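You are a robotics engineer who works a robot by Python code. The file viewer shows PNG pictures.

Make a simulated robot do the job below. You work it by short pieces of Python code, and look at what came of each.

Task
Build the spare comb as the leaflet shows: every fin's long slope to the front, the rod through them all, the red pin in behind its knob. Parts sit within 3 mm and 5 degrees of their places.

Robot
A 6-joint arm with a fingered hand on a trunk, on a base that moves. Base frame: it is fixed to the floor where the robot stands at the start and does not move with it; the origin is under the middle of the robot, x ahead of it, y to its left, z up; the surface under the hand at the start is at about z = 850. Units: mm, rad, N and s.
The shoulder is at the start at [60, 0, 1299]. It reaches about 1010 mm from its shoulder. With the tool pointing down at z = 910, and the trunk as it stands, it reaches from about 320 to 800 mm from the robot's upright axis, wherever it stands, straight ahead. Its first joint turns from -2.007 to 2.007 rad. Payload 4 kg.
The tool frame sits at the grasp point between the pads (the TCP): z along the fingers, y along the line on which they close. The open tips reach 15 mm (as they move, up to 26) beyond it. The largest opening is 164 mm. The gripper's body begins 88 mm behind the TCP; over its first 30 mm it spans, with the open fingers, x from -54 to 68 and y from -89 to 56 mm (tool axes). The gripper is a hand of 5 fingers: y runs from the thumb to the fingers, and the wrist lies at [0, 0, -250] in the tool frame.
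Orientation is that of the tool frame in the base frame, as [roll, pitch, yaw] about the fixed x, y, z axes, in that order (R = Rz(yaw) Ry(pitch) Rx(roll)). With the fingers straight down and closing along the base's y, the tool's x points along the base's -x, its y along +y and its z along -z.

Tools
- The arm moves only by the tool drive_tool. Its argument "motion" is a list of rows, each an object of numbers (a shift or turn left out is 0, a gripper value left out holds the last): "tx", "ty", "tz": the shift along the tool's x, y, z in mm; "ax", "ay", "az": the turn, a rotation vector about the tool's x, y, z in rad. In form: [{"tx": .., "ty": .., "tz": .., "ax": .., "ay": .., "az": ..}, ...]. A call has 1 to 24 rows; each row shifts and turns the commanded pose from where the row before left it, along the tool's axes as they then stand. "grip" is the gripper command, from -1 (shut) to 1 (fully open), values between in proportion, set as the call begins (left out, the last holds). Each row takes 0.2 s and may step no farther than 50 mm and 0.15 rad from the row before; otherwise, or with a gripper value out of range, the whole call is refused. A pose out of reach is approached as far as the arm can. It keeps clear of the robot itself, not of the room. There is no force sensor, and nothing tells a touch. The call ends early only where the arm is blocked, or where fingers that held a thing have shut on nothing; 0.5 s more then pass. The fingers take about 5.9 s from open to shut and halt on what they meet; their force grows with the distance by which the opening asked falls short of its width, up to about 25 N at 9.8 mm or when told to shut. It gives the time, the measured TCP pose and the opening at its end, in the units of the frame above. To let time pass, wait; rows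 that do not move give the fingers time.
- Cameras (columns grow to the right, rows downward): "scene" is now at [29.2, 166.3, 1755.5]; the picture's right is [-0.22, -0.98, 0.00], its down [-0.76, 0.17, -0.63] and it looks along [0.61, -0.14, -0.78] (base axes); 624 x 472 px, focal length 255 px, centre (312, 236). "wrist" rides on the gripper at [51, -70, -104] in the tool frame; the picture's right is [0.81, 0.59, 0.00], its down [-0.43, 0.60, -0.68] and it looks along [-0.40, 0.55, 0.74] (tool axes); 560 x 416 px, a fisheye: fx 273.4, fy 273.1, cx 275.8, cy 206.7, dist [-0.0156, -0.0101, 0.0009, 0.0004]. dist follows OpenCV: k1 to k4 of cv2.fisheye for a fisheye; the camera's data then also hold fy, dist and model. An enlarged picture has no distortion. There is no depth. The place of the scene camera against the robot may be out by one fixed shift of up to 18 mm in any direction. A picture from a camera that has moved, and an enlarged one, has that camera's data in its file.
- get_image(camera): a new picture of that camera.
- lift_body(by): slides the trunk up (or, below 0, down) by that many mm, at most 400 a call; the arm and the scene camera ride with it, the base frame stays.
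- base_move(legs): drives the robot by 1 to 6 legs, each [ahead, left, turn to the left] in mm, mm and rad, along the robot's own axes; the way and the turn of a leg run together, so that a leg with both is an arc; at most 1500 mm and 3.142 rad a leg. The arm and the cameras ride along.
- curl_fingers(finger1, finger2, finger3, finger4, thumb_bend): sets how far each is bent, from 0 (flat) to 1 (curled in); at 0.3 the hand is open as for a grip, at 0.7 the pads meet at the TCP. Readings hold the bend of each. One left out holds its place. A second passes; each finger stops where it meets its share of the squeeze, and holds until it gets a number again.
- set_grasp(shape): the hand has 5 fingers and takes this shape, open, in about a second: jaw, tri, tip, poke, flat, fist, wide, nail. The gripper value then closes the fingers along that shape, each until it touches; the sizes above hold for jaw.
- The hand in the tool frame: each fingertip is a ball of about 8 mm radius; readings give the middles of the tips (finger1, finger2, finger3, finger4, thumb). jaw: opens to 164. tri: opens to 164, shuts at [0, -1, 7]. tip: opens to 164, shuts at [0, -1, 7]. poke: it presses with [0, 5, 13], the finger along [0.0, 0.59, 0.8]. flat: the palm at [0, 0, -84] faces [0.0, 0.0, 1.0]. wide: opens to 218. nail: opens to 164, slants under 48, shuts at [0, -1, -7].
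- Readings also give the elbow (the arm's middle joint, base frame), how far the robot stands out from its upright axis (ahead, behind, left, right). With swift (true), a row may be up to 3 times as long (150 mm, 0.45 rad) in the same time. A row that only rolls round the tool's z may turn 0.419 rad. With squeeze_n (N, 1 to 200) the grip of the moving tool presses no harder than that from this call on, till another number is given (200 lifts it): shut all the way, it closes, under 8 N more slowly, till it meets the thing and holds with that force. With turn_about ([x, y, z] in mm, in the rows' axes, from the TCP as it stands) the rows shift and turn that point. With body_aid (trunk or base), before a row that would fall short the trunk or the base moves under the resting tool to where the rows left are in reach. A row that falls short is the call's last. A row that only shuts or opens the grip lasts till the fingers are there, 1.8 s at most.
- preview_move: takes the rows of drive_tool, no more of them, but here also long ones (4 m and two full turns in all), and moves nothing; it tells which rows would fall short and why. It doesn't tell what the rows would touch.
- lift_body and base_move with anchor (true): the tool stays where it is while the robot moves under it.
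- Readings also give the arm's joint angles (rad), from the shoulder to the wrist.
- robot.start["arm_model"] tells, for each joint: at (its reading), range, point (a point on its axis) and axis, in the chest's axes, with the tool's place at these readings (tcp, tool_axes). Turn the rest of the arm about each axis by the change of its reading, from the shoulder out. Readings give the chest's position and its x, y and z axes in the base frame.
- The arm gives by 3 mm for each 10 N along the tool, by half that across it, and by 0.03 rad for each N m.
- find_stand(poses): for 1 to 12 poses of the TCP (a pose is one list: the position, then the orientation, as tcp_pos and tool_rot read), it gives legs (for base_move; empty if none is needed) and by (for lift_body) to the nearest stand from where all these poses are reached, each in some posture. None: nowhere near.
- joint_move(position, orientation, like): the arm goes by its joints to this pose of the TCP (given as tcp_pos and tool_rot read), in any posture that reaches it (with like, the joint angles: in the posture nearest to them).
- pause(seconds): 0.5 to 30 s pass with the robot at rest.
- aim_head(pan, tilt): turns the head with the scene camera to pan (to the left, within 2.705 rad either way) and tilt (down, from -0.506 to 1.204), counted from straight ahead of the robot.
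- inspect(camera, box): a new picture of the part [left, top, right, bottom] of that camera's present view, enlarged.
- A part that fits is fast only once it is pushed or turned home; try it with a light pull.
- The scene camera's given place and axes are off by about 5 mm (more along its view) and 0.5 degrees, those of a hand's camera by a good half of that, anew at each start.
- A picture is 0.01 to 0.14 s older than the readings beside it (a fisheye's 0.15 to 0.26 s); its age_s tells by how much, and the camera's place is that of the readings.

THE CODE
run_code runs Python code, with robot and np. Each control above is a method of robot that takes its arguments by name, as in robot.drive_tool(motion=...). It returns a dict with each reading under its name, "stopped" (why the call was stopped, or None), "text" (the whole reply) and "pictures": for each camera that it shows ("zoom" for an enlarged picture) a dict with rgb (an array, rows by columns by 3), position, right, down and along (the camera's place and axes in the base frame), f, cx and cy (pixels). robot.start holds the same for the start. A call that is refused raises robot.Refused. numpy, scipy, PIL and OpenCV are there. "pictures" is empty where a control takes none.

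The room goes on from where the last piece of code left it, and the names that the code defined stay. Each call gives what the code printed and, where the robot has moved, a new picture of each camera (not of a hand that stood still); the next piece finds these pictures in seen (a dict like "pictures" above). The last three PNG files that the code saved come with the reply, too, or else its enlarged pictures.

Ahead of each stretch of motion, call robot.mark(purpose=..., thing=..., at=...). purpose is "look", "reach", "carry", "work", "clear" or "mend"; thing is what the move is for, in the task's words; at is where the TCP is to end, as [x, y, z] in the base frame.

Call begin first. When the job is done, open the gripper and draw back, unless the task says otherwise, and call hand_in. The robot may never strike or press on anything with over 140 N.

Request:
begin()

```text
The code runs in /workdir/runs/start0.
time: 0.0
tcp_pos: [479.5, -200.3, 1138.1]
tool_rot: [-3.14, -0.002, -3.139]
opening: 163.8
shape: jaw
bend: [0.3, 0.3, 0.3, 0.3, 0.3]
fingertips: [[85.2, -27.9, 6.6], [53.5, 72.6, 7.6], [-53.3, 72.4, 6.7], [-85.4, -28.9, 6.4], [0.1, -89.9, 6.9]]
joint angles: [0.445, 0.278, 0.0, 2.016, 0.0, 0.848, -2.016]
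elbow: [181.4, -56.8, 1622.2]
trunk travel left (down, up): [-827.0, 163.0]
robot x, y, heading: [-1.2, -0.2, -0.002]
stands out: [576.0, 308.0, 308.0, 308.0]
chest position: [1.5, -0.2, 1299.0]
chest axes: [[1.0, 0.0, -0.0011], [0.0, 1.0, -0.0002], [0.0011, 0.0002, 1.0]]
head pan, tilt: [-0.22, 0.892]
at 0 s; pictures: scene, wrist
```

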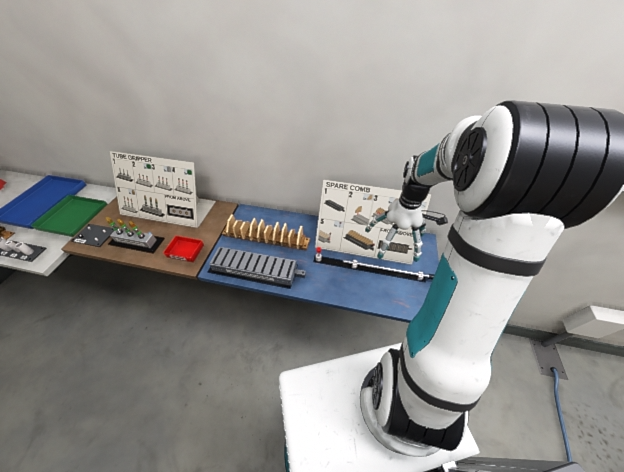

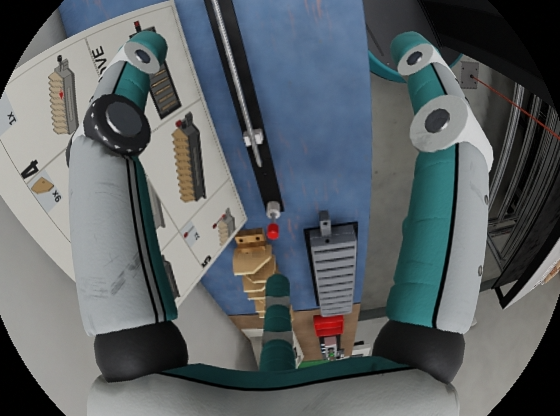

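```python
from PIL import Image
import json
def sv(r,name,key='zoom'):
    Image.fromarray(r['pictures'][key]['rgb']).save(name)
r=robot.inspect(camera='scene',box=[310,170,430,270]); sv(r,'a.png')
print({k:v for k,v in r['pictures']['zoom'].items() if k!='rgb'}, r['pictures']['zoom']['rgb'].shape)
r=robot.inspect(camera='scene',box=[200,200,320,300]); sv(r,'b.png')
r=robot.inspect(camera='scene',box=[305,230,445,310]); sv(r,'c.png')
print(robot.start['arm_model'])
print(robot.start.keys())
```

```text
{'position': array([  29.2,  166.3, 1755.5]), 'right': array([-2.173e-01, -9.761e-01,  4.000e-04]), 'down': array([-0.7603,  0.169 , -0.6272]), 'along': array([ 0.6122, -0.1366, -0.7788]), 'f': 1201.7, 'cx': 38.2, 'cy': 311.5, 'age_s': 0.012} (472, 624, 3)
{'at': [0.44523, 0.27821, 0.0, 2.01551, -0.00017, 0.84788, -2.01586], 'range': [[-1.95477, 1.95477], [-0.31416, 2.70526], [0.0, 0.0], [0.03491, 2.56563], [-2.86234, 2.86234], [-1.41372, 1.41372], [-3.00197, 3.00197]], 'point': [[58.7, -0.2, -99.6], [58.6, -0.2, 0.4], [84.7, -12.7, 102.2], [179.5, -58.1, 329.0], [290.4, -111.0, 272.8], [476.6, -199.7, 91.1], [476.7, -199.7, 21.1]], 'axis': [[0.0011, 0.0002, -1.0], [0.4306, 0.9025, 0.0006], [0.0, 0.0, 0.0], [0.4306, 0.9025, 0.0006], [0.6775, -0.3228, -0.6609], [0.4305, 0.9026, 0.0005], [0.0011, 0.0001, -1.0]], 'slides': [False, False, False, False, False, False, False], 'tcp': [476.9, -199.7, -158.9], 'tool_axes': [[-1.0, 0.0, -0.0011], [0.0, 1.0, 0.0001], [0.0011, 0.0001, -1.0]]}
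dict_keys(['stopped', 'text', 'time', 'tcp_pos', 'tool_rot', 'opening', 'shape', 'bend', 'fingertips', 'joint angles', 'elbow', 'trunk travel left (down, up)', 'robot x, y, heading', 'stands out', 'chest position', 'chest axes', 'head pan, tilt', 'pictures', 'arm_model'])
at 0 s; pictures: a.png, b.png, c.png
```

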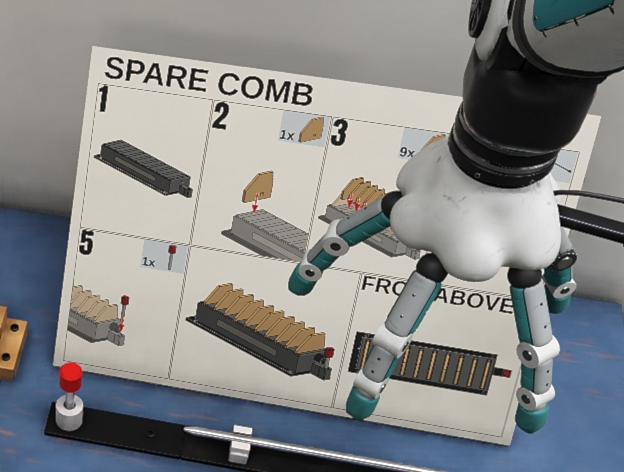

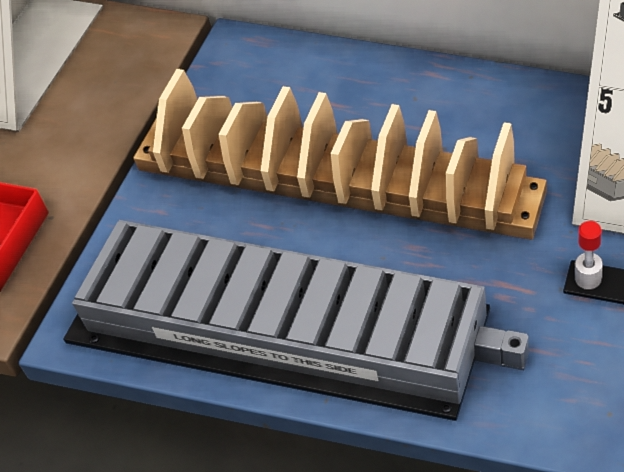

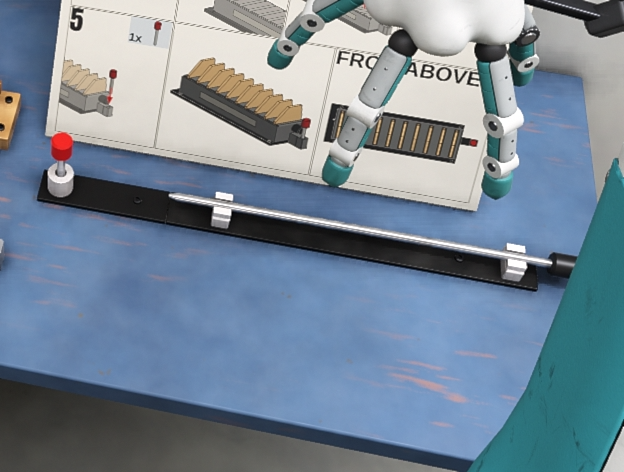

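```python
r=robot.inspect(camera='scene',box=[320,180,400,240]); sv(r,'a.png')
r=robot.inspect(camera='scene',box=[315,215,385,265]); sv(r,'b.png')
r=robot.inspect(camera='wrist',box=[0,0,260,300]); sv(r,'c.png')
print({k:v for k,v in r['pictures']['zoom'].items() if k!='rgb'}, r['pictures']['zoom']['rgb'].shape)
```

```text
{'position': array([ 428.2, -270.4, 1243. ]), 'right': array([-8.103e-01,  5.860e-01, -8.000e-04]), 'down': array([0.4312, 0.5972, 0.6764]), 'along': array([ 0.3968,  0.5478, -0.7366]), 'f': 201.9, 'cx': 432.8, 'cy': 432.8, 'age_s': 0.178} (560, 560, 3)
at 0 s; pictures: a.png, b.png, c.png
```

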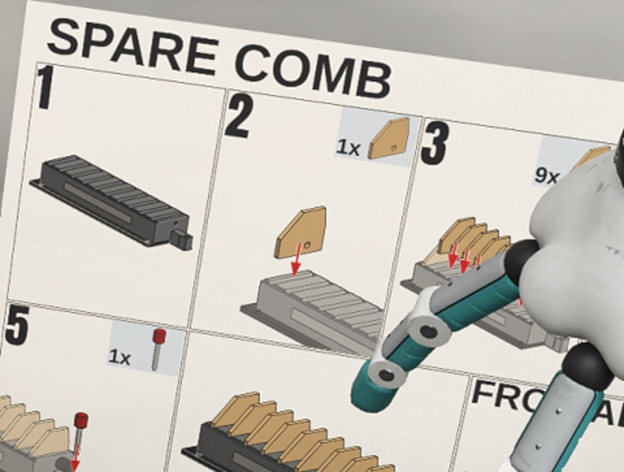

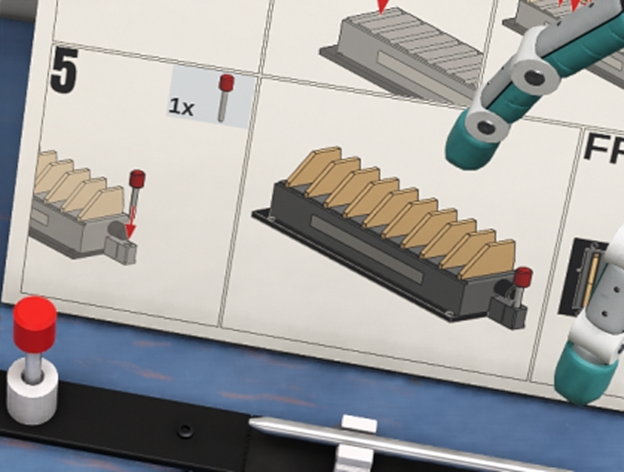

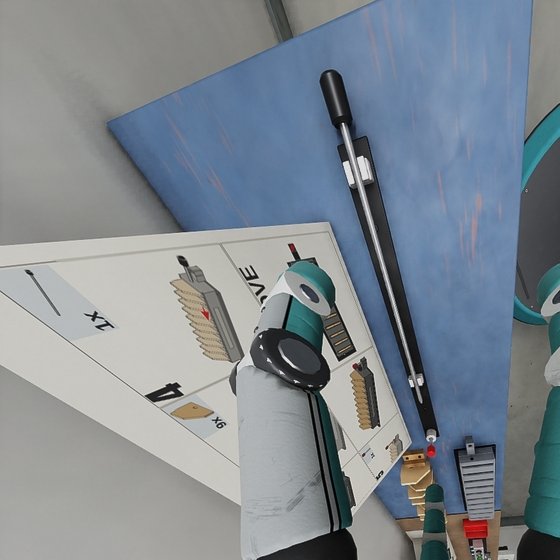

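```python
r=robot.inspect(camera='scene',box=[218,205,270,250]); sv(r,'a.png'); Z1=r['pictures']['zoom']
r=robot.inspect(camera='scene',box=[262,212,314,257]); sv(r,'b.png'); Z2=r['pictures']['zoom']
r=robot.inspect(camera='wrist',box=[215,190,375,330]); sv(r,'c.png'); Z3=r['pictures']['zoom']
```

```text
at 0 s; pictures: a.png, b.png, c.png
```

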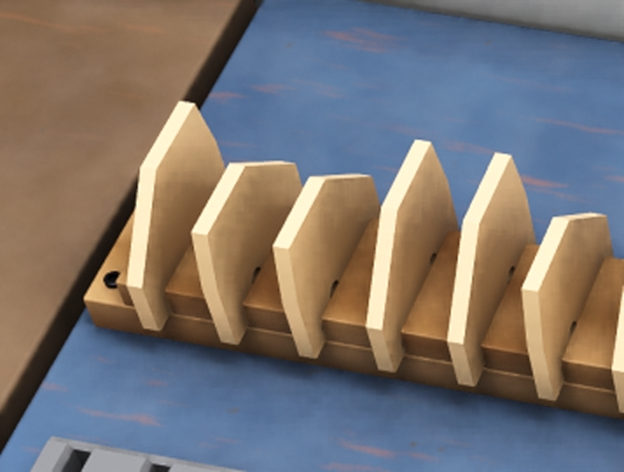

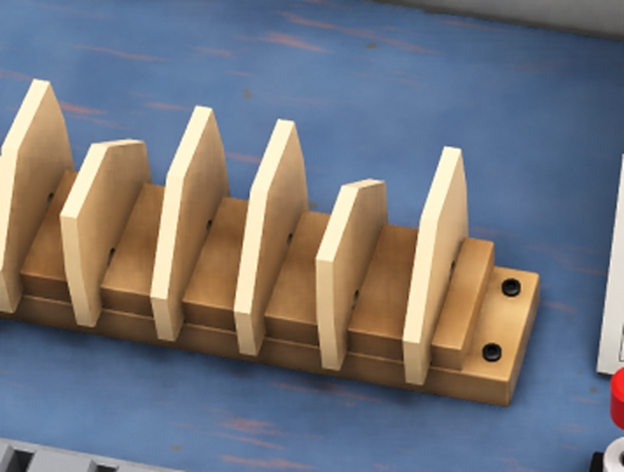

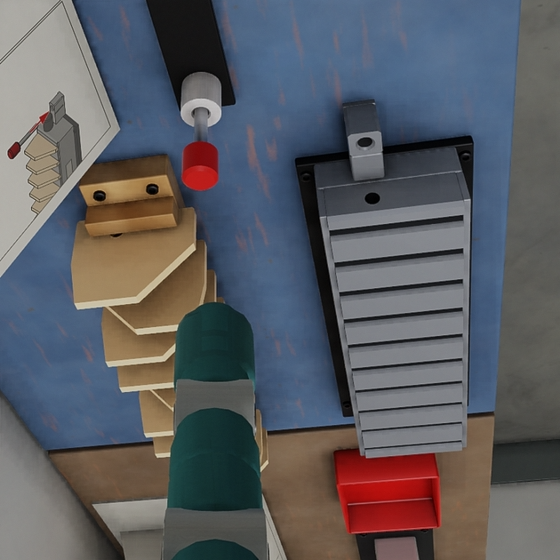

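```python
import cv2, pickle
from scipy.spatial.transform import Rotation as Rot
from scipy.optimize import least_squares
np.set_printoptions(precision=2,suppress=True,linewidth=150)
P={}
def ray(p,uv):
    u,v=uv
    if p.get('dist') is not None and 'model' in p:
        K=np.array([[p['f'],0,p['cx']],[0,p['fy'],p['cy']],[0,0,1]])
        x,y=cv2.fisheye.undistortPoints(np.array([[[u,v]]],float),K,np.array(p['dist'],float))[0,0]
    else:
        x=(u-p['cx'])/p['f']; y=(v-p['cy'])/p['f']
    d=x*np.array(p['right'])+y*np.array(p['down'])+np.array(p['along'])
    return np.array(p['position'],float),d/np.linalg.norm(d)
def onp(p,uv,val,ax=2):
    o,d=ray(p,uv); return o+d*(val-o[ax])/d[ax]
def proj(p,X):
    X=np.atleast_2d(np.array(X,float))-np.array(p['position'])
    c=np.stack([X@np.array(p['right']),X@np.array(p['down']),X@np.array(p['along'])],1)
    if p.get('dist') is not None and 'model' in p:
        r=np.hypot(c[:,0],c[:,1]); th=np.arctan2(r,c[:,2]); k=p['dist']
        td=th*(1+k[0]*th**2+k[1]*th**4+k[2]*th**6+k[3]*th**8)
        return np.stack([p['cx']+p['f']*td*c[:,0]/r,p['cy']+p['fy']*td*c[:,1]/r],1)
    return np.stack([p['cx']+p['f']*c[:,0]/c[:,2],p['cy']+p['f']*c[:,1]/c[:,2]],1)
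def tri(*obs):
    A=np.zeros((3,3));b=np.zeros(3);rs=[]
    for p,uv in obs:
        o,d=ray(p,uv);M=np.eye(3)-np.outer(d,d);A+=M;b+=M@o;rs.append((o,M))
    X=np.linalg.solve(A,b)
    return X,[round(float(np.linalg.norm(M@(X-o))),2) for o,M in rs]
def zoom(cam,box,name,save=True):
    r=robot.inspect(camera=cam,box=[int(round(b)) for b in box]); p=r['pictures']['zoom']; P[name]=p
    if save: Image.fromarray(p['rgb']).save(name+'.png')
    return p
P['Z1']=Z1;P['Z2']=Z2;P['Z3']=Z3
P['s0']=robot.start['pictures']['scene'];P['w0']=robot.start['pictures']['wrist']
print({k:v for k,v in P['w0'].items() if k!='rgb'})
zoom('scene',[258,245,312,295],'s1')
zoom('scene',[205,238,262,285],'s2')
zoom('wrist',[295,202,365,272],'w1')
```

```text
{'position': array([ 428.2, -270.4, 1243. ]), 'right': array([-0.81,  0.59, -0.  ]), 'down': array([0.43, 0.6 , 0.68]), 'along': array([ 0.4 ,  0.55, -0.74]), 'f': 273.4, 'cx': 275.8, 'cy': 206.7, 'fy': 273.1, 'dist': array([-0.02, -0.01,  0.  ,  0.  ]), 'model': 'fisheye', 'age_s': 0.178}
at 0 s; pictures: s1.png, s2.png, w1.png
```

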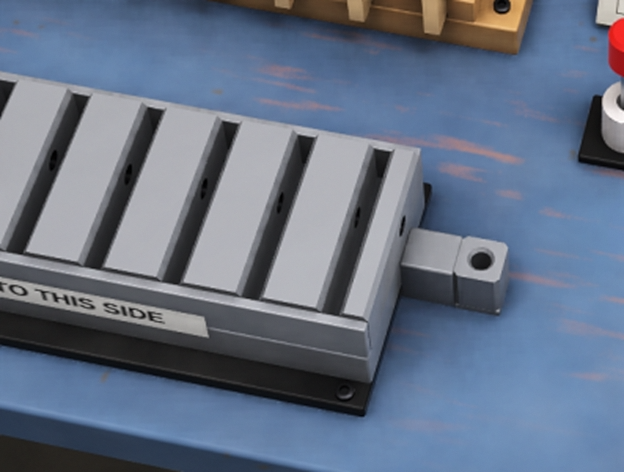

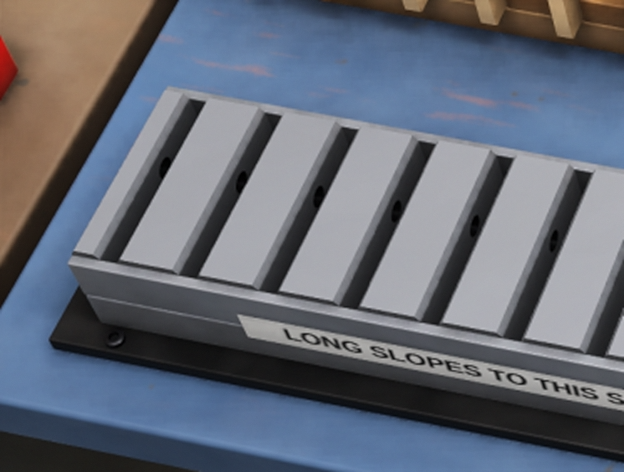

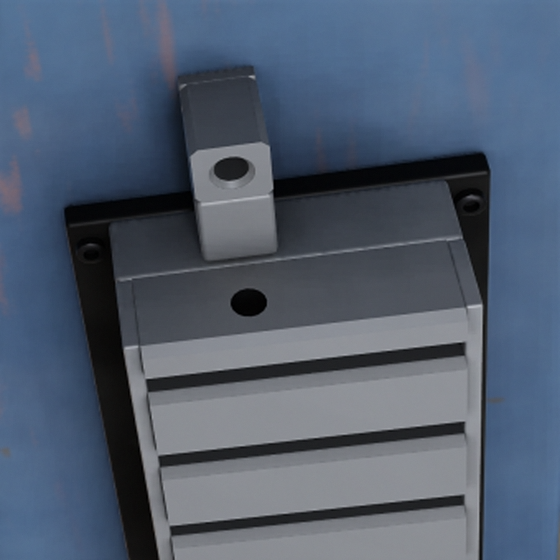

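```python
for n,a,b in [('pinhole',(481,260),(231,169)),('rodhole',(403,223),(248,302)),('screwFR',(344,391),(471,204)),('topFR',(366,320),(481,305)),('topBR',(419,148),(124,348)),('plateFR',(365,410),(490,170))]:
    print(n,*tri((P['s1'],a),(P['w1'],b)))
zoom('wrist',[225,215,295,285],'w2')
zoom('wrist',[240,185,310,255],'w3')
zoom('scene',[285,218,337,268],'s3')
```

```text
pinhole [560.82  89.16 875.32] [12.32, 12.32]
rodhole [574.86 118.75 892.92] [12.0, 12.0]
screwFR [520.98 156.1  858.96] [12.14, 12.14]
topFR [524.15 142.39 904.38] [10.3, 10.3]
topBR [605.03 105.52 902.18] [12.53, 12.53]
plateFR [511.74 149.16 856.6 ] [12.19, 12.19]
at 0 s; pictures: w2.png, w3.png, s3.png
```

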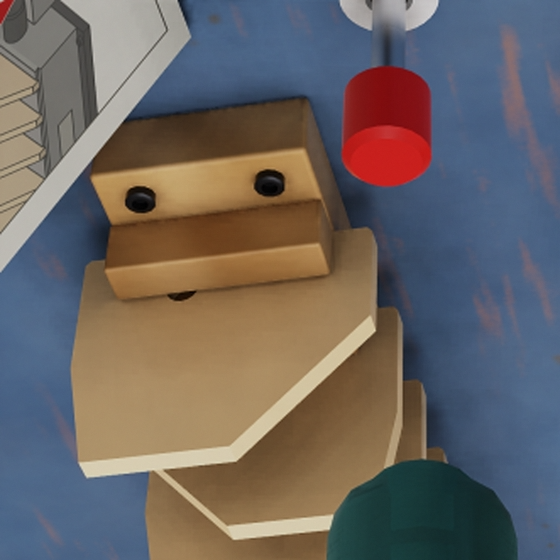

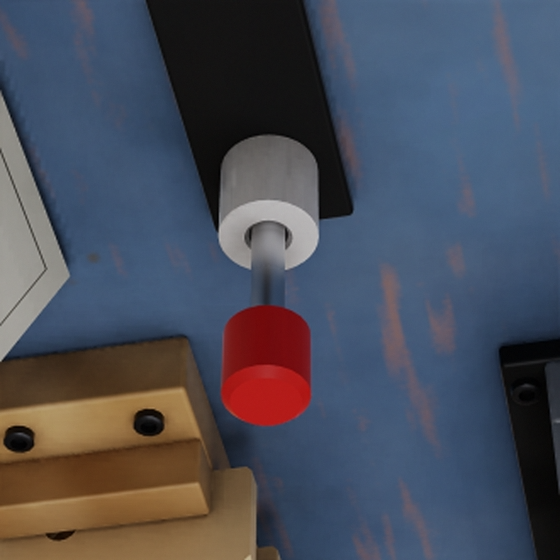

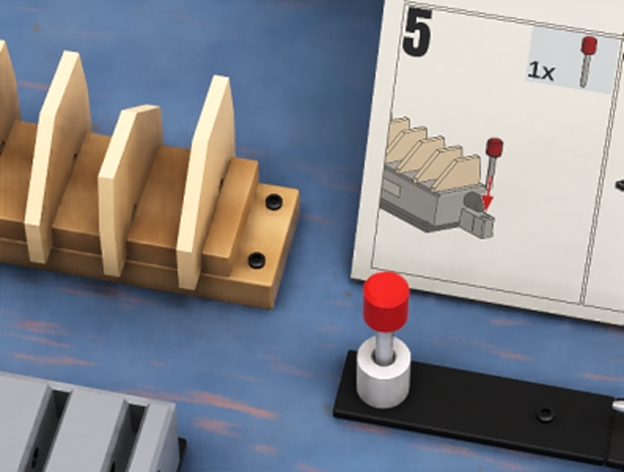

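```python
def Rof(rot): return Rot.from_euler('xyz',rot).as_matrix()
S0=robot.start
tips=np.array(S0['fingertips'])@Rof(S0['tool_rot']).T+np.array(S0['tcp_pos'])
def draw(p,pts,name,lines=None,r=3,col=(255,0,0)):
    im=p['rgb'].copy()
    if pts is not None and len(pts):
        for u,v in proj(p,pts):
            if np.isfinite(u) and abs(u)<5000 and abs(v)<5000: cv2.circle(im,(int(round(u*16)),int(round(v*16))),r*16,col,1,cv2.LINE_AA,4)
    if lines is not None:
        for a,b in lines:
            q=proj(p,np.linspace(a,b,8))
            if np.all(np.abs(q)<20000): cv2.polylines(im,[np.round(q*16).astype(np.int32)],False,(0,255,0),1,cv2.LINE_AA,4)
    Image.fromarray(im).save(name)
p=zoom('scene',[358,195,438,265],'s4',False); draw(p,tips,'a.png')
p=zoom('wrist',[110,10,450,350],'w4',False); draw(p,tips,'b.png')
p=zoom('wrist',[150,0,270,120],'w5')
```

```text
at 0 s; pictures: a.png, b.png, w5.png
```

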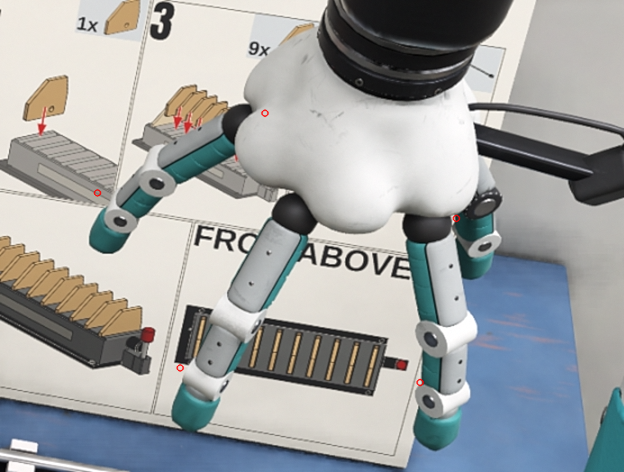

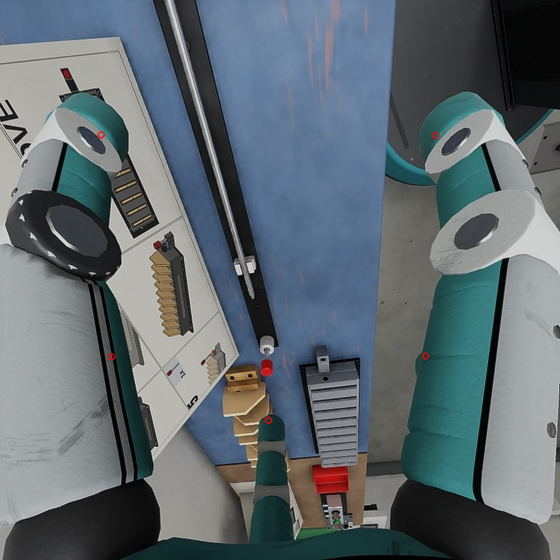

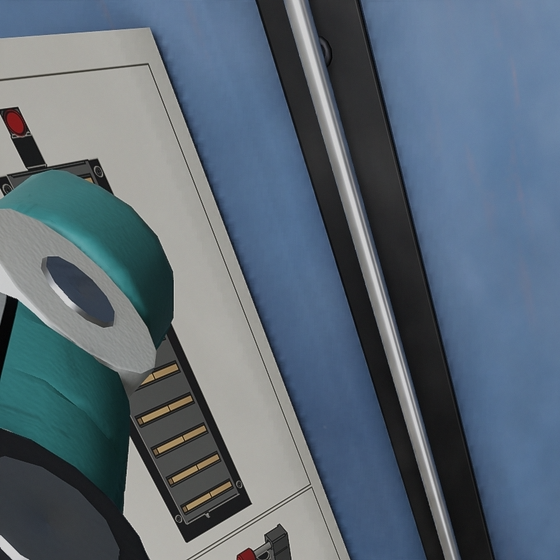

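```python
CAL={'s':np.zeros(6),'w':np.zeros(6)}
def corr(p,c):
    q=dict(p); R=np.stack([p['right'],p['down'],p['along']],1).astype(float)
    q['position']=np.array(p['position'],float)+R@c[:3]
    R2=R@Rot.from_rotvec(c[3:]).as_matrix()
    q['right'],q['down'],q['along']=R2[:,0],R2[:,1],R2[:,2]
    return q
P['sZ1']=Z1;P['sZ2']=Z2;P['wZ3']=Z3
def C(n): return corr(P[n],CAL[n[0]])
OBS={'pinhole':[('s1',(481,260)),('w1',(231,169))],'rodhole':[('s1',(403,223)),('w1',(248,302))],'screwFR':[('s1',(344,391)),('w1',(471,204))],
'topFR':[('s1',(366,320)),('w1',(481,305))],'topBR':[('s1',(419,148)),('w1',(124,348))],'plateFR':[('s1',(365,410)),('w1',(490,170))],
'rscrewF':[('s3',(257,259)),('w2',(269,185))],'rscrewB':[('s3',(274,201)),('w2',(140,202))],'pintop':[('s3',(386,288)),('w3',(267,398))],
'rackFR':[('s3',(275,283)),('w2',(305,148))],'rackBR':[('s3',(299,189)),('w2',(92,175))],'f10topB':[('s3',(230,77)),('w2',(80,462))],'plateRodFL':[('s3',(334,412)),('w3',(352,213))]}
KNOWN=[('s4',(436,430),tips[0]),('s4',(191,412),tips[1]),('s4',(107,237),tips[2]),('s4',(473,262),tips[4])]
def ba(OBS,KNOWN,extra=None):
    names=list(OBS)
    X0=[tri(*[(C(n),uv) for n,uv in OBS[k]])[0] for k in names]
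    def res(x):
        cal={'s':x[:6],'w':x[6:12]}; X=x[12:].reshape(-1,3); r=[]
        r+=list(x[:3]/14)+list(x[3:6]/0.009)+list(x[6:9]/2.5)+list(x[9:12]/0.004)
        cs={}
        def e(n,uv,Xp,s):
            if n not in cs: cs[n]=corr(P[n],cal[n[0]])
            q=cs[n]; d=np.linalg.norm(Xp-q['position'])
            return list((proj(q,Xp)[0]-uv)/q['f']*d/s)
        for k,Xp in zip(names,X):
            for n,uv in OBS[k]: r+=e(n,uv,Xp,0.7)
        for n,uv,Xp in KNOWN: r+=e(n,uv,Xp,1.5)
        if extra: r+=extra(dict(zip(names,X)))
        return np.array(r)
    s=least_squares(res,np.r_[CAL['s'],CAL['w'],np.ravel(X0)],x_scale='jac')
    return s.x[:6],s.x[6:12],dict(zip(names,s.x[12:].reshape(-1,3))),s
cs,cw,X,s=ba(OBS,KNOWN)
print(cs*[1,1,1,57,57,57],cw*[1,1,1,57,57,57],s.cost)
for k in X: print(k,X[k])
CAL['s']=cs;CAL['w']=cw
```

```text
[ 0.96 -7.53  7.53  0.88 -0.31 -0.21] [0.54 0.23 1.13 0.04 0.06 0.12] 8.621653074011439
pinhole [568.79  86.84 885.98]
rodhole [582.92 116.65 902.57]
screwFR [529.1  152.33 870.3 ]
topFR [532.12 139.14 914.62]
topBR [613.34 104.25 910.93]
plateFR [519.92 145.25 868.23]
rscrewF [704.39  50.88 880.02]
rscrewB [736.81  36.36 879.58]
pintop [633.49   7.86 938.08]
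rackFR [688.67  45.54 879.64]
rackBR [742.94  23.06 876.8 ]
f10topB [761.37  50.63 943.18]
plateRodFL [625.39  32.05 863.74]
at 0 s; pictures: none, as the robot has not moved
```

```python
print('topFL',onp(C('s2'),(69,262),913),'topBL',onp(C('s2'),(168,87),913))
print(tri((C('s2'),(69,262)),(C('wZ3'),(466,449))),tri((C('s2'),(168,87)),(C('wZ3'),(362,458))))
for i,uv in enumerate([(186,102),(422,141),(503,154)]): print('topback',onp(C('sZ1'),uv,945))
for i,uv in enumerate([(204,107),(286,121),(453,148)]): print('topback',onp(C('sZ2'),uv,945))
p=zoom('wrist',[0,0,260,300],'w6',False)
for uv in [(330,70),(343,122),(358,170),(417,382),(422,402)]: print(onp(C('w6'),uv,880))
for uv in [(108,123),(530,0),(500,505),(330,223),(411,442)]: print(onp(C('w6'),uv,858))
zoom('wrist',[100,0,260,60],'w7')
zoom('scene',[385,250,445,300],'s5')
zoom('scene',[260,300,540,472],'s6')
```

```text
topFL [668.5 442.2 913. ] topBL [748.84 405.66 913.  ]
(array([669.66, 442.17, 914.02]), [1.54, 1.54]) (array([750.21, 405.63, 913.75]), [1.54, 1.54])
topback [893.   343.66 945.  ]
topback [848.74 247.48 945.  ]
topback [834.04 215.02 945.  ]
topback [804.68 150.78 945.  ]
topback [789.72 118.84 945.  ]
topback [760.48  54.54 945.  ]
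[ 433.79 -421.91  880.  ]
[ 446.44 -397.87  880.  ]
[ 457.83 -369.12  880.  ]
[ 568.08 -128.71  880.  ]
[589.08 -85.76 880.  ]
[ 651.93 -552.87  858.  ]
[ 266.01 -348.09  858.  ]
[646.51 473.55 858.  ]
[ 523.8  -368.15  858.  ]
[701.84   9.16 858.  ]
at 0 s; pictures: w7.png, s5.png, s6.png
```

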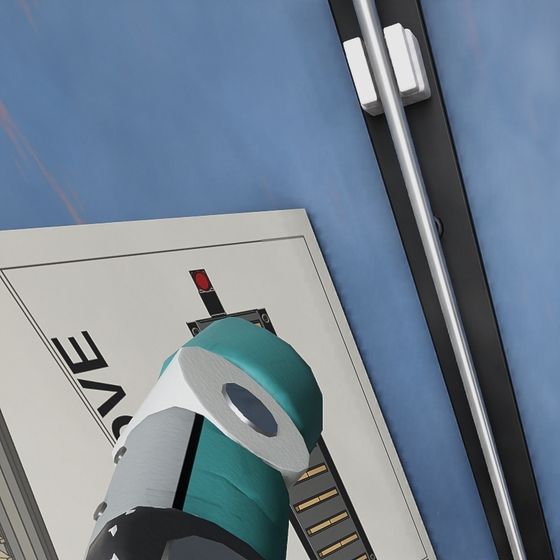

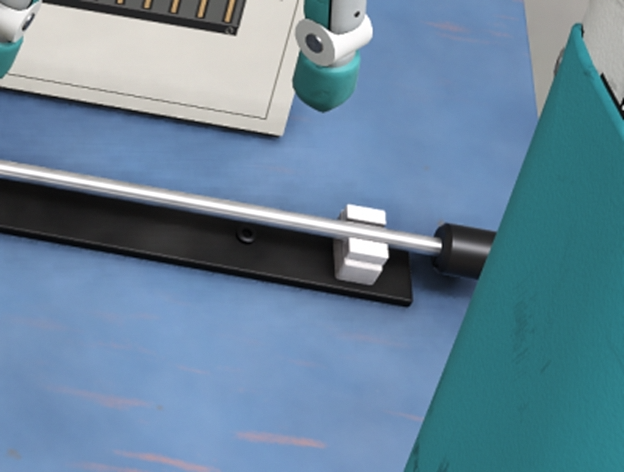

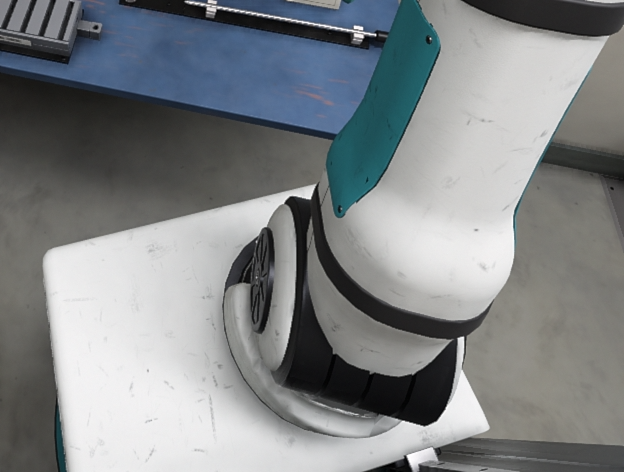

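```python
zoom('scene',[330,245,382,285],'s7',False)
zoom('scene',[305,170,385,250],'s8',False)
zoom('wrist',[220,110,290,180],'w8',False)
robot.mark(purpose='reach',thing='first fin',at=[510,-132,1138])
r=robot.base_move(legs=[[101,277,-0.424]])
print(r['text'])
```

```text
time: 2.4
tcp_pos: [508.3, -137.5, 1138.2]
tool_rot: [-3.14, 0.0, 2.703]
opening: 163.8
shape: jaw
bend: [0.3, 0.3, 0.3, 0.3, 0.3]
fingertips: [[85.2, -27.9, 6.6], [53.5, 72.6, 7.6], [-53.3, 72.4, 6.7], [-85.4, -28.9, 6.4], [0.1, -89.9, 6.9]]
joint angles: [0.443, 0.279, 0.0, 2.014, -0.002, 0.848, -2.014]
elbow: [296.3, 114.6, 1627.9]
trunk travel left (down, up): [-827.0, 163.0]
robot x, y, heading: [160.0, 245.6, -0.438]
stands out: [576.0, 312.0, 314.0, 308.0]
chest position: [160.1, 246.2, 1298.2]
chest axes: [[0.9059, -0.4235, -0.0012], [0.4235, 0.9059, -0.0005], [0.0013, -0.0001, 1.0]]
head pan, tilt: [-0.218, 0.892]
at 2 s; pictures: scene, wrist, 024_zoom.png, 025_zoom.png, 026_zoom.png
```

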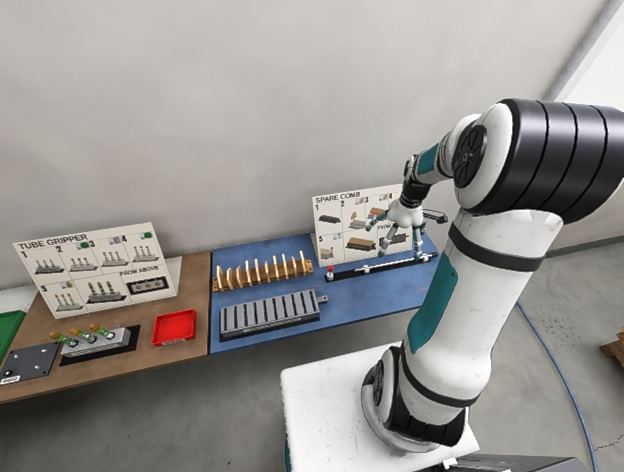

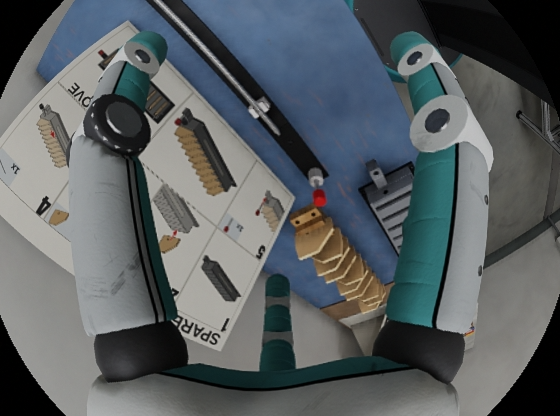

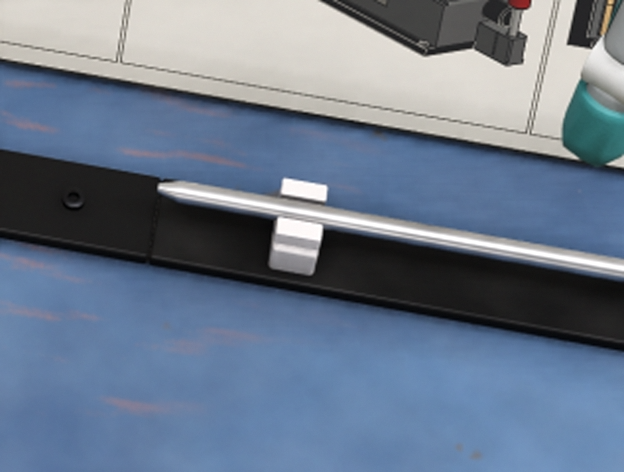

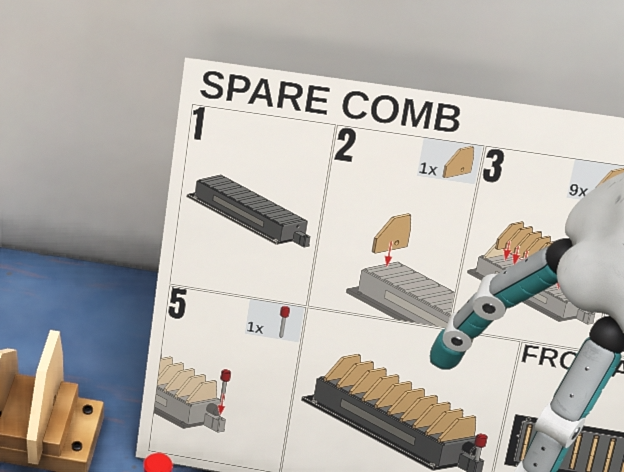

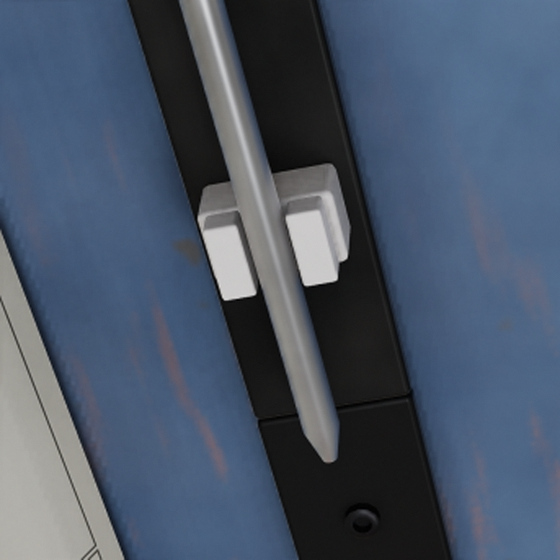

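```python
S1=r
zoom('scene',[275,280,333,328],'s10')
zoom('scene',[214,296,272,344],'s11')
zoom('scene',[280,245,338,290],'s12')
```

```text
at 2 s; pictures: s10.png, s11.png, s12.png
```

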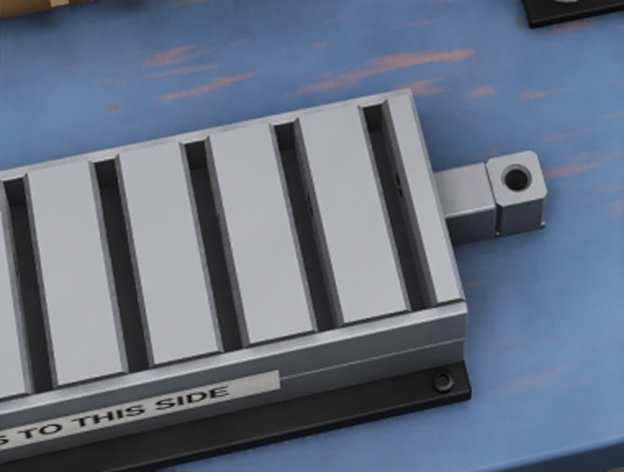

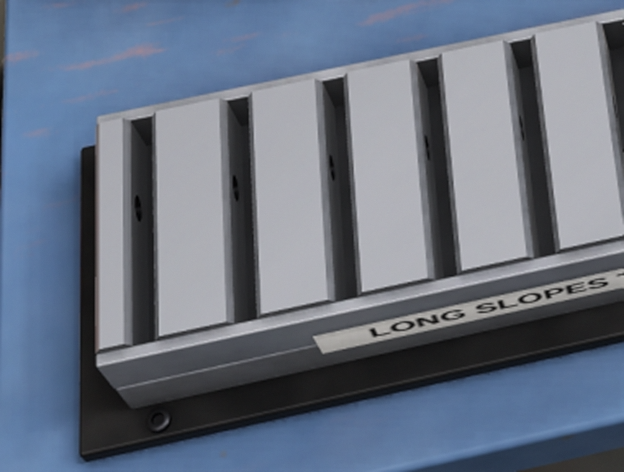

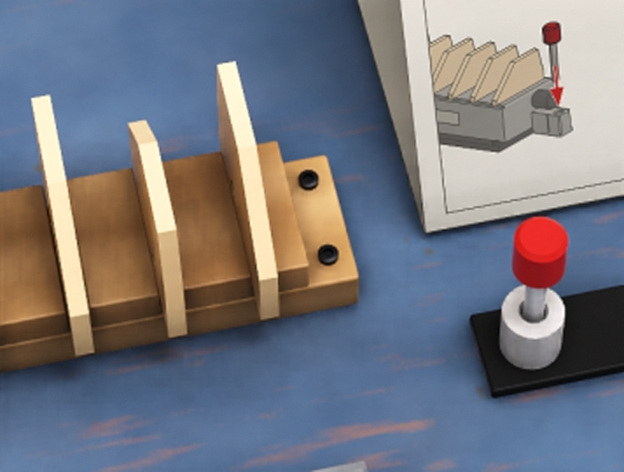

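```python
zoom('scene',[208,252,272,300],'s13')
zoom('wrist',[280,165,360,265],'w10')
zoom('wrist',[350,150,425,225],'w11')
```

```text
at 2 s; pictures: s13.png, w10.png, w11.png
```

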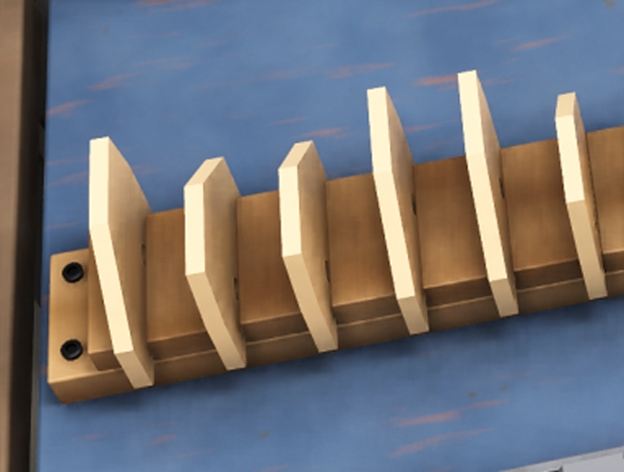

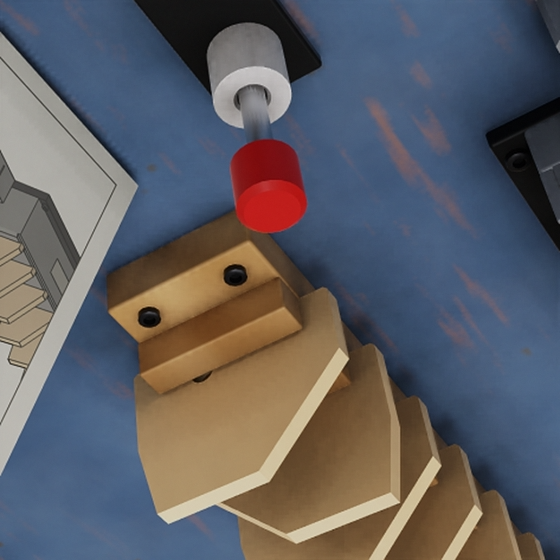

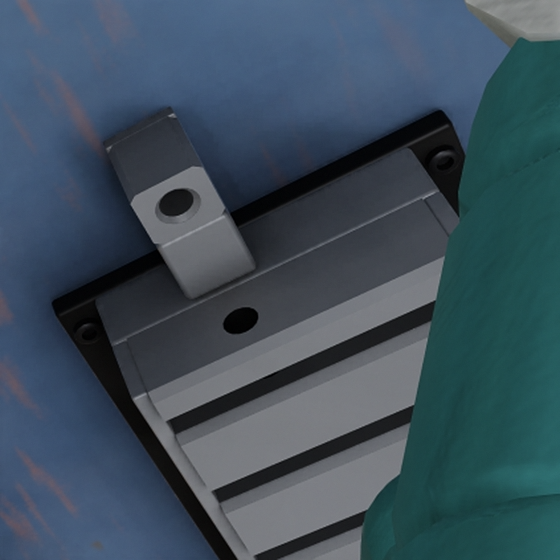

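```python
zoom('scene',[395,240,450,280],'s14')
zoom('wrist',[235,85,305,155],'w12')
zoom('wrist',[60,0,260,140],'w13')
```

```text
at 2 s; pictures: s14.png, w12.png, w13.png
```

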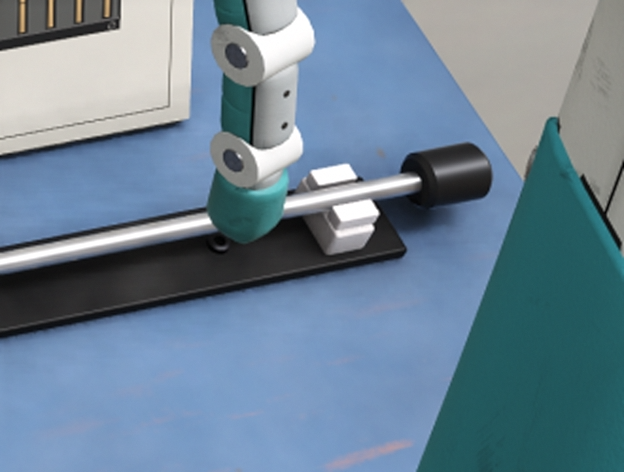

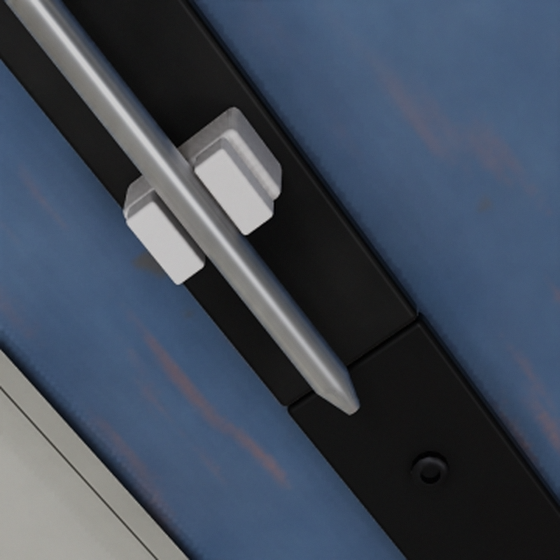

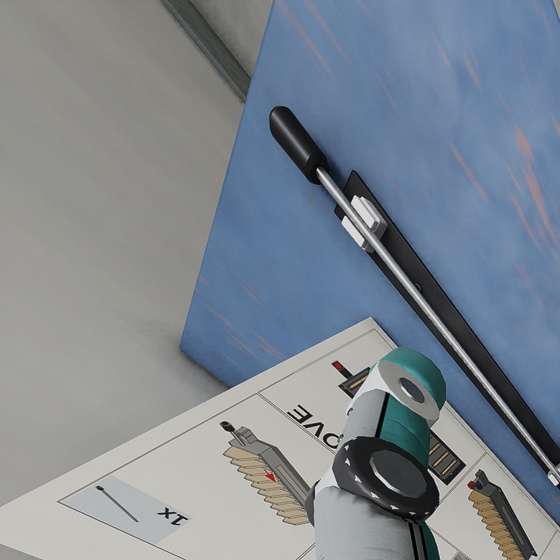

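```python
def add(k,*o): OBS.setdefault(k,[]).extend(o)
add('pinhole',('s10',(517,178)),('w11',(176,203)))
add('rodhole',('w11',(240,320)))
add('screwFR',('s10',(443,381)),('w11',(442,160)))
add('topFR',('s10',(466,304)))
add('topBR',('s10',(410,89)),('w11',(134,399)))
add('plateFR',('s10',(471,392)))
add('screwBR',('w1',(90,252)),('w11',(86,333)),('w10',(516,160)))
add('topFL',('s2',(69,262)),('s11',(96,358)))
add('topBL',('s2',(168,87)),('s11',(98,116)))
add('screwFL',('s2',(114,338)),('s11',(159,420)))
add('rscrewF',('s12',(328,254)),('w10',(235,276)))
add('rscrewB',('s12',(308,179)),('w10',(149,318)))
add('pintop',('s12',(541,239)),('w10',(272,208)))
add('rackFR',('s12',(358,278)),('w10',(247,239)))
add('rackBR',('s12',(326,155)),('w10',(108,309)))
add('f10topB',('s12',(235,62)),('w10',(157,512)))
add('f10topF',('s12',(253,145)),('w10',(259,470)),('w2',(230,446)))
add('f10noseF',('s12',(277,277)),('w10',(341,346)),('w2',(372,315)),('s3',(193,250)))
add('plateRodFL',('s12',(493,392)),('w10',(321,65)))
add('leafBL',('s12',(425,232)),('w10',(138,185)),('s3',(352,277)),('w3',(70,278)))
add('rodtip',('s7',(158,187)),('w8',(330,460)),('w12',(355,411)))
add('rodscrewL',('s7',(73,198)),('w8',(362,520)),('w12',(430,470)),('s3',(545,414)))
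add('rodscrewR',('s5',(246,234)),('s14',(218,243)))
add('knobin',('s5',(440,246)),('s14',(420,182)),('w13',(319,172)),('w6',(344,123)))
add('leafBR',('s5',(282,135)),('s14',(189,120)),('w7',(304,209)),('w13',(371,318)))
def gkey(n): return tuple(np.round(P[n]['position'],1))
def ba(OBS,KNOWN,extra=None):
    names=[k for k in OBS if len({gkey(n) for n,_ in OBS[k]})>1]
    gs=sorted({gkey(n) for k in names for n,_ in OBS[k]}|{gkey(n) for n,_,_ in KNOWN}); G=len(gs)
    X0=[tri(*[(C(n),uv) for n,uv in OBS[k]])[0] for k in names]
    def res(x):
        cal={'s':x[:6],'w':x[6:12]}; g=x[12:12+6*G].reshape(-1,6); X=x[12+6*G:].reshape(-1,3); r=[]
        r+=list(x[:3]/14)+list(x[3:6]/0.009)+list(x[6:9]/2.5)+list(x[9:12]/0.004)+list((g/[.5,.5,.5,.0015,.0015,.0015]).ravel())
        cs={}
        def e(n,uv,Xp,s):
            if n not in cs: cs[n]=corr(P[n],cal[n[0]]+g[gs.index(gkey(n))])
            q=cs[n]
            return list((proj(q,Xp)[0]-uv)/s)
        for k,Xp in zip(names,X):
            for n,uv in OBS[k]: r+=e(n,uv,Xp,1.3)
        for n,uv,Xp in KNOWN: r+=e(n,uv,Xp,4)
        if extra: r+=extra(dict(zip(names,X)))
        return np.array(r)
    s=least_squares(res,np.r_[CAL['s'],CAL['w'],np.zeros(6*G),np.ravel(X0)],x_scale='jac',loss='soft_l1',f_scale=2)
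    return s.x[:6],s.x[6:12],dict(zip(gs,s.x[12:12+6*G].reshape(-1,6))),dict(zip(names,s.x[12+6*G:].reshape(-1,3))),s
GC={}
def C(n): return corr(P[n],CAL[n[0]]+GC.get(gkey(n),0))
def ex(X): return [(X[a][2]-X[b][2])/0.4 for a,b in [('topFR','topFL'),('topFR','topBR'),('topFR','topBL'),('screwFR','screwFL'),('screwFR','screwBR'),('rscrewF','rscrewB'),('rodscrewL','rodscrewR'),('leafBL','leafBR'),('rackFR','rackBR')]]
cs,cw,GC,X,s=ba(OBS,KNOWN,ex);CAL['s']=cs;CAL['w']=cw
print(cs*[1,1,1,57,57,57],cw*[1,1,1,57,57,57],s.cost,len(s.fun)-len(s.x))
for g in GC: print(g,GC[g]*[1,1,1,57,57,57])
d=X['topFL']-X['topFR']+X['topBL']-X['topBR']; TH=np.arctan2(-d[0],d[1]); print(TH)
RT=Rot.from_euler('z',TH).as_matrix()
def T(x): return np.array(x)@RT
def W(x): return np.array(x,float)@RT.T
for k in X: print(k,T(X[k]))
```

```text
[-7.42 -6.48  1.37  0.93  0.11 -0.12] [-2.71 -1.59  2.48  0.07 -0.13  0.01] 45.9382561759455 114
(np.float64(29.2), np.float64(166.3), np.float64(1755.5)) [ 0.05 -0.2   0.46  0.08  0.05  0.04]
(np.float64(255.7), np.float64(384.5), np.float64(1755.5)) [-0.06  0.19 -0.46 -0.06 -0.05 -0.04]
(np.float64(428.2), np.float64(-270.4), np.float64(1243.0)) [ 0.07 -0.06  0.68  0.03  0.01  0.07]
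(np.float64(431.9), np.float64(-181.1), np.float64(1242.4)) [-0.17  0.   -0.54 -0.02 -0.02 -0.07]
-0.4304212555931162
pinhole [485.26 317.61 880.46]
rodhole [485.54 351.49 896.43]
screwFR [421.63 361.58 863.71]
topFR [429.66 351.67 906.6 ]
topBR [518.51 351.87 906.18]
plateFR [416.12 351.87 861.18]
rscrewF [624.38 341.02 874.99]
rscrewB [660.1  341.   874.96]
pintop [577.45 272.04 933.43]
rackFR [612.8  331.1  872.41]
rackBR [671.   331.07 872.31]
f10topB [676.91 365.14 938.29]
plateRodFL [560.16 290.94 858.46]
screwBR [525.53 360.95 863.73]
topFL [429.96 687.47 906.55]
topBL [518.21 686.83 906.6 ]
screwFL [421.68 677.68 863.75]
f10topF [637.71 366.33 937.92]
f10noseF [601.13 365.29 903.26]
leafBL [635.62 298.65 858.86]
rodtip [577.24 168.61 877.37]
rodscrewL [577.43 197.47 860.04]
rodscrewR [ 577.53 -100.73  860.02]
knobin [ 575.36 -174.93  879.48]
leafBR [ 633.93 -118.16  858.78]
at 2 s; pictures: none, as the robot has not moved
```

```python
for n,l in [('s11',[((123,120),(155,114)),((219,99),(251,94)),((315,80),(346,75)),((409,61),(440,56)),((503,42),(534,37))]),('s10',[((89,162),(117,157)),((180,143),(208,138)),((271,124),(299,119)),((358,105),(386,100))])]:
    for a,b in l:
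        A,B=T(onp(C(n),a,906.5)),T(onp(C(n),b,906.5)); print('slot',(A+B)/2,A[1]-B[1])
for n,l in [('s13',[((90,140),(108,137)),((90,226),(107,223)),((184,186),(203,183)),((186,275),(204,272)),((278,170),(297,167)),((282,257),(300,254)),((367,90),(385,87)),((458,73),(476,70)),((555,118),(573,116)),((565,203),(583,200))]),('s12',[((32,99),(50,96)),((217,65),(235,62))])]:
    for a,b in l:
        A,B=T(onp(C(n),a,938)),T(onp(C(n),b,938)); print('fin',(A+B)/2,A[1]-B[1])
print('profile')
for uv in [(157,512),(259,470),(341,346),(333,293),(324,287),(140,372),(134,381),(138,441),(202,374)]: 
    o,d=ray(C('w10'),uv);o=T(o);d=T(d);print(o+d*(365.5-o[1])/d[1])
print('leaf top',T(tri((C('s8'),(185,58)),(corr(seen['wrist'],CAL['w']),(220,351)))[0]))
```

```text
slot [514.81 672.51 906.5 ] 11.185335348687431
slot [515.12 638.76 906.5 ] 11.291639634055969
slot [514.9  604.83 906.5 ] 11.046219621660043
slot [514.79 571.07 906.5 ] 11.15244904060205
slot [514.67 536.95 906.5 ] 11.26032430015266
slot [514.47 468.98 906.5 ] 10.395589708218438
slot [514.6  434.84 906.5 ] 10.500923798974554
slot [514.73 400.33 906.5 ] 10.60794385497843
slot [515.2  366.91 906.5 ] 10.7145003559026
fin [676.85 689.84 938.  ] 6.844911326519764
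fin [637.05 689.76 938.  ] 6.299269354238845
fin [647.25 654.2  938.  ] 7.1600888037047525
fin [607.26 654.31 938.  ] 6.607777090549575
fin [646.62 618.59 938.  ] 7.228966959645618
fin [607.16 618.86 938.  ] 6.675923678548315
fin [676.76 582.84 938.  ] 7.056044405618309
fin [677.01 546.92 938.  ] 7.128890842084047
fin [646.81 511.54 938.  ] 7.012540618646142
fin [607.28 512.04 938.  ] 6.885273913893911
fin [676.5  439.91 938.  ] 6.825223463353495
fin [676.73 368.82 938.  ] 6.96111105037977
profile
[677.36 365.5  937.77]
[637.38 365.5  938.49]
[600.83 365.5  903.04]
[599.66 365.5  878.41]
[602.44 365.5  873.76]
[680.09 365.5  872.36]
[682.97 365.5  875.33]
[682.99 365.5  904.04]
[654.29 365.5  887.13]
leaf top [ 787.59  298.62 1114.26]
at 2 s; pictures: none, as the robot has not moved
```

```python
RA=np.diag([-1.,1,-1])
def RO(phi): return RA@Rot.from_euler('z',phi).as_matrix()   # in table axes
LAST=S1
def meas(r=None):
    r=r or LAST; return T(r['tcp_pos']),RT.T@Rof(r['tool_rot'])
CMD=list(meas())
def mkrows(poses,start=None):
    p,R=start or CMD; rows=[]
    for q,Q in poses:
        t=R.T@(np.array(q,float)-p); a=Rot.from_matrix(R.T@Q).as_rotvec()
        rows.append(dict(zip(['tx','ty','tz','ax','ay','az'],[float(x) for x in np.r_[t,a]]))); p,R=np.array(q,float),Q
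    return rows
def tipsT(r=None):
    r=r or LAST; p,R=meas(r); return np.array(r['fingertips'])@R.T+p
def rep(r=None):
    r=r or LAST; p,R=meas(r)
    print('t',r['time'],'stopped',r['stopped'],'tcp',p,'err',p-CMD[0],'roterr(deg,T)',np.degrees(Rot.from_matrix(R@CMD[1].T).as_rotvec()),'open',r['opening'])
    print('  tips',[r['fingertips'][i] for i in (1,2,4)],'q',r['joint angles'])
def drive(poses,**k):
    global LAST,CMD
    r=robot.drive_tool(motion=mkrows(poses),**k); LAST=r; CMD=[np.array(poses[-1][0],float),poses[-1][1]]
    rep(r)
    if r['stopped']: print(r['text'])
    return r
def path(ctrl,R1=None,n=None,step=42,ease=0.25,rv=None,win=(0,1),start=None):
    # Bezier from the commanded pose through control points, eased along its length
    p0,R0=start or CMD; c=np.array([p0]+[np.array(x,float) for x in ctrl]); t=np.linspace(0,1,400)[:,None,None]
    b=np.repeat(c[None],400,0)
    while b.shape[1]>1: b=(1-t)*b[:,:-1]+t*b[:,1:]
    b=b[:,0]; L=np.r_[0,np.cumsum(np.linalg.norm(np.diff(b,axis=0),axis=1))]+np.arange(400)*1e-9
    if rv is None: rv=Rot.from_matrix(R0.T@(R0 if R1 is None else R1)).as_rotvec()
    if n is None: n=int(max(1,np.ceil(L[-1]/step/(1-ease)),np.ceil(np.linalg.norm(rv)/0.14/(1-ease)/(win[1]-win[0]))))
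    tt=np.linspace(0,1,401); v=np.minimum(1,np.minimum(tt,1-tt)/max(ease,1e-6)); sc=np.r_[0,np.cumsum((v[1:]+v[:-1])/2)]; sc/=sc[-1]
    out=[]
    for i in range(1,n+1):
        s=np.interp(i/n,tt,sc); q=np.array([np.interp(s*L[-1],L,b[:,j]) for j in range(3)])
        out.append((q,R0@Rot.from_rotvec(np.array(rv)*np.clip((s-win[0])/(win[1]-win[0]),0,1)).as_matrix()))
    return out
FV=[689.8-35.65*i for i in range(10)]; SV=[672.6-34*i for i in range(10)]; REV=[0,1,1,0,0,1,0,0,1,0]
ps=path([[640,640,1100],[652,FV[0]+1,975]],RO(0),n=22)
print(robot.preview_move(motion=mkrows(ps+[([652,690,937],RO(0))]))['text'])
print(robot.preview_move(motion=mkrows([([484,672,947],RO(0)),([560,660,1000],RO(1.57)),([632,654,937],RO(np.pi)),([632,404,937],RO(np.pi))]))['text'])
```

```text
every row is in reach
fingertips at the last pose, as now bent (base frame): [[790.0, 366.0, 931.0], [861.0, 445.0, 932.0], [957.0, 400.0, 931.0], [944.0, 295.0, 931.0], [841.0, 274.0, 931.0]]
every row is in reach
fingertips at the last pose, as now bent (base frame): [[830.0, 94.0, 931.0], [759.0, 16.0, 931.0], [663.0, 60.0, 931.0], [676.0, 165.0, 931.0], [779.0, 186.0, 931.0]]
at 2 s; pictures: scene, wrist
```

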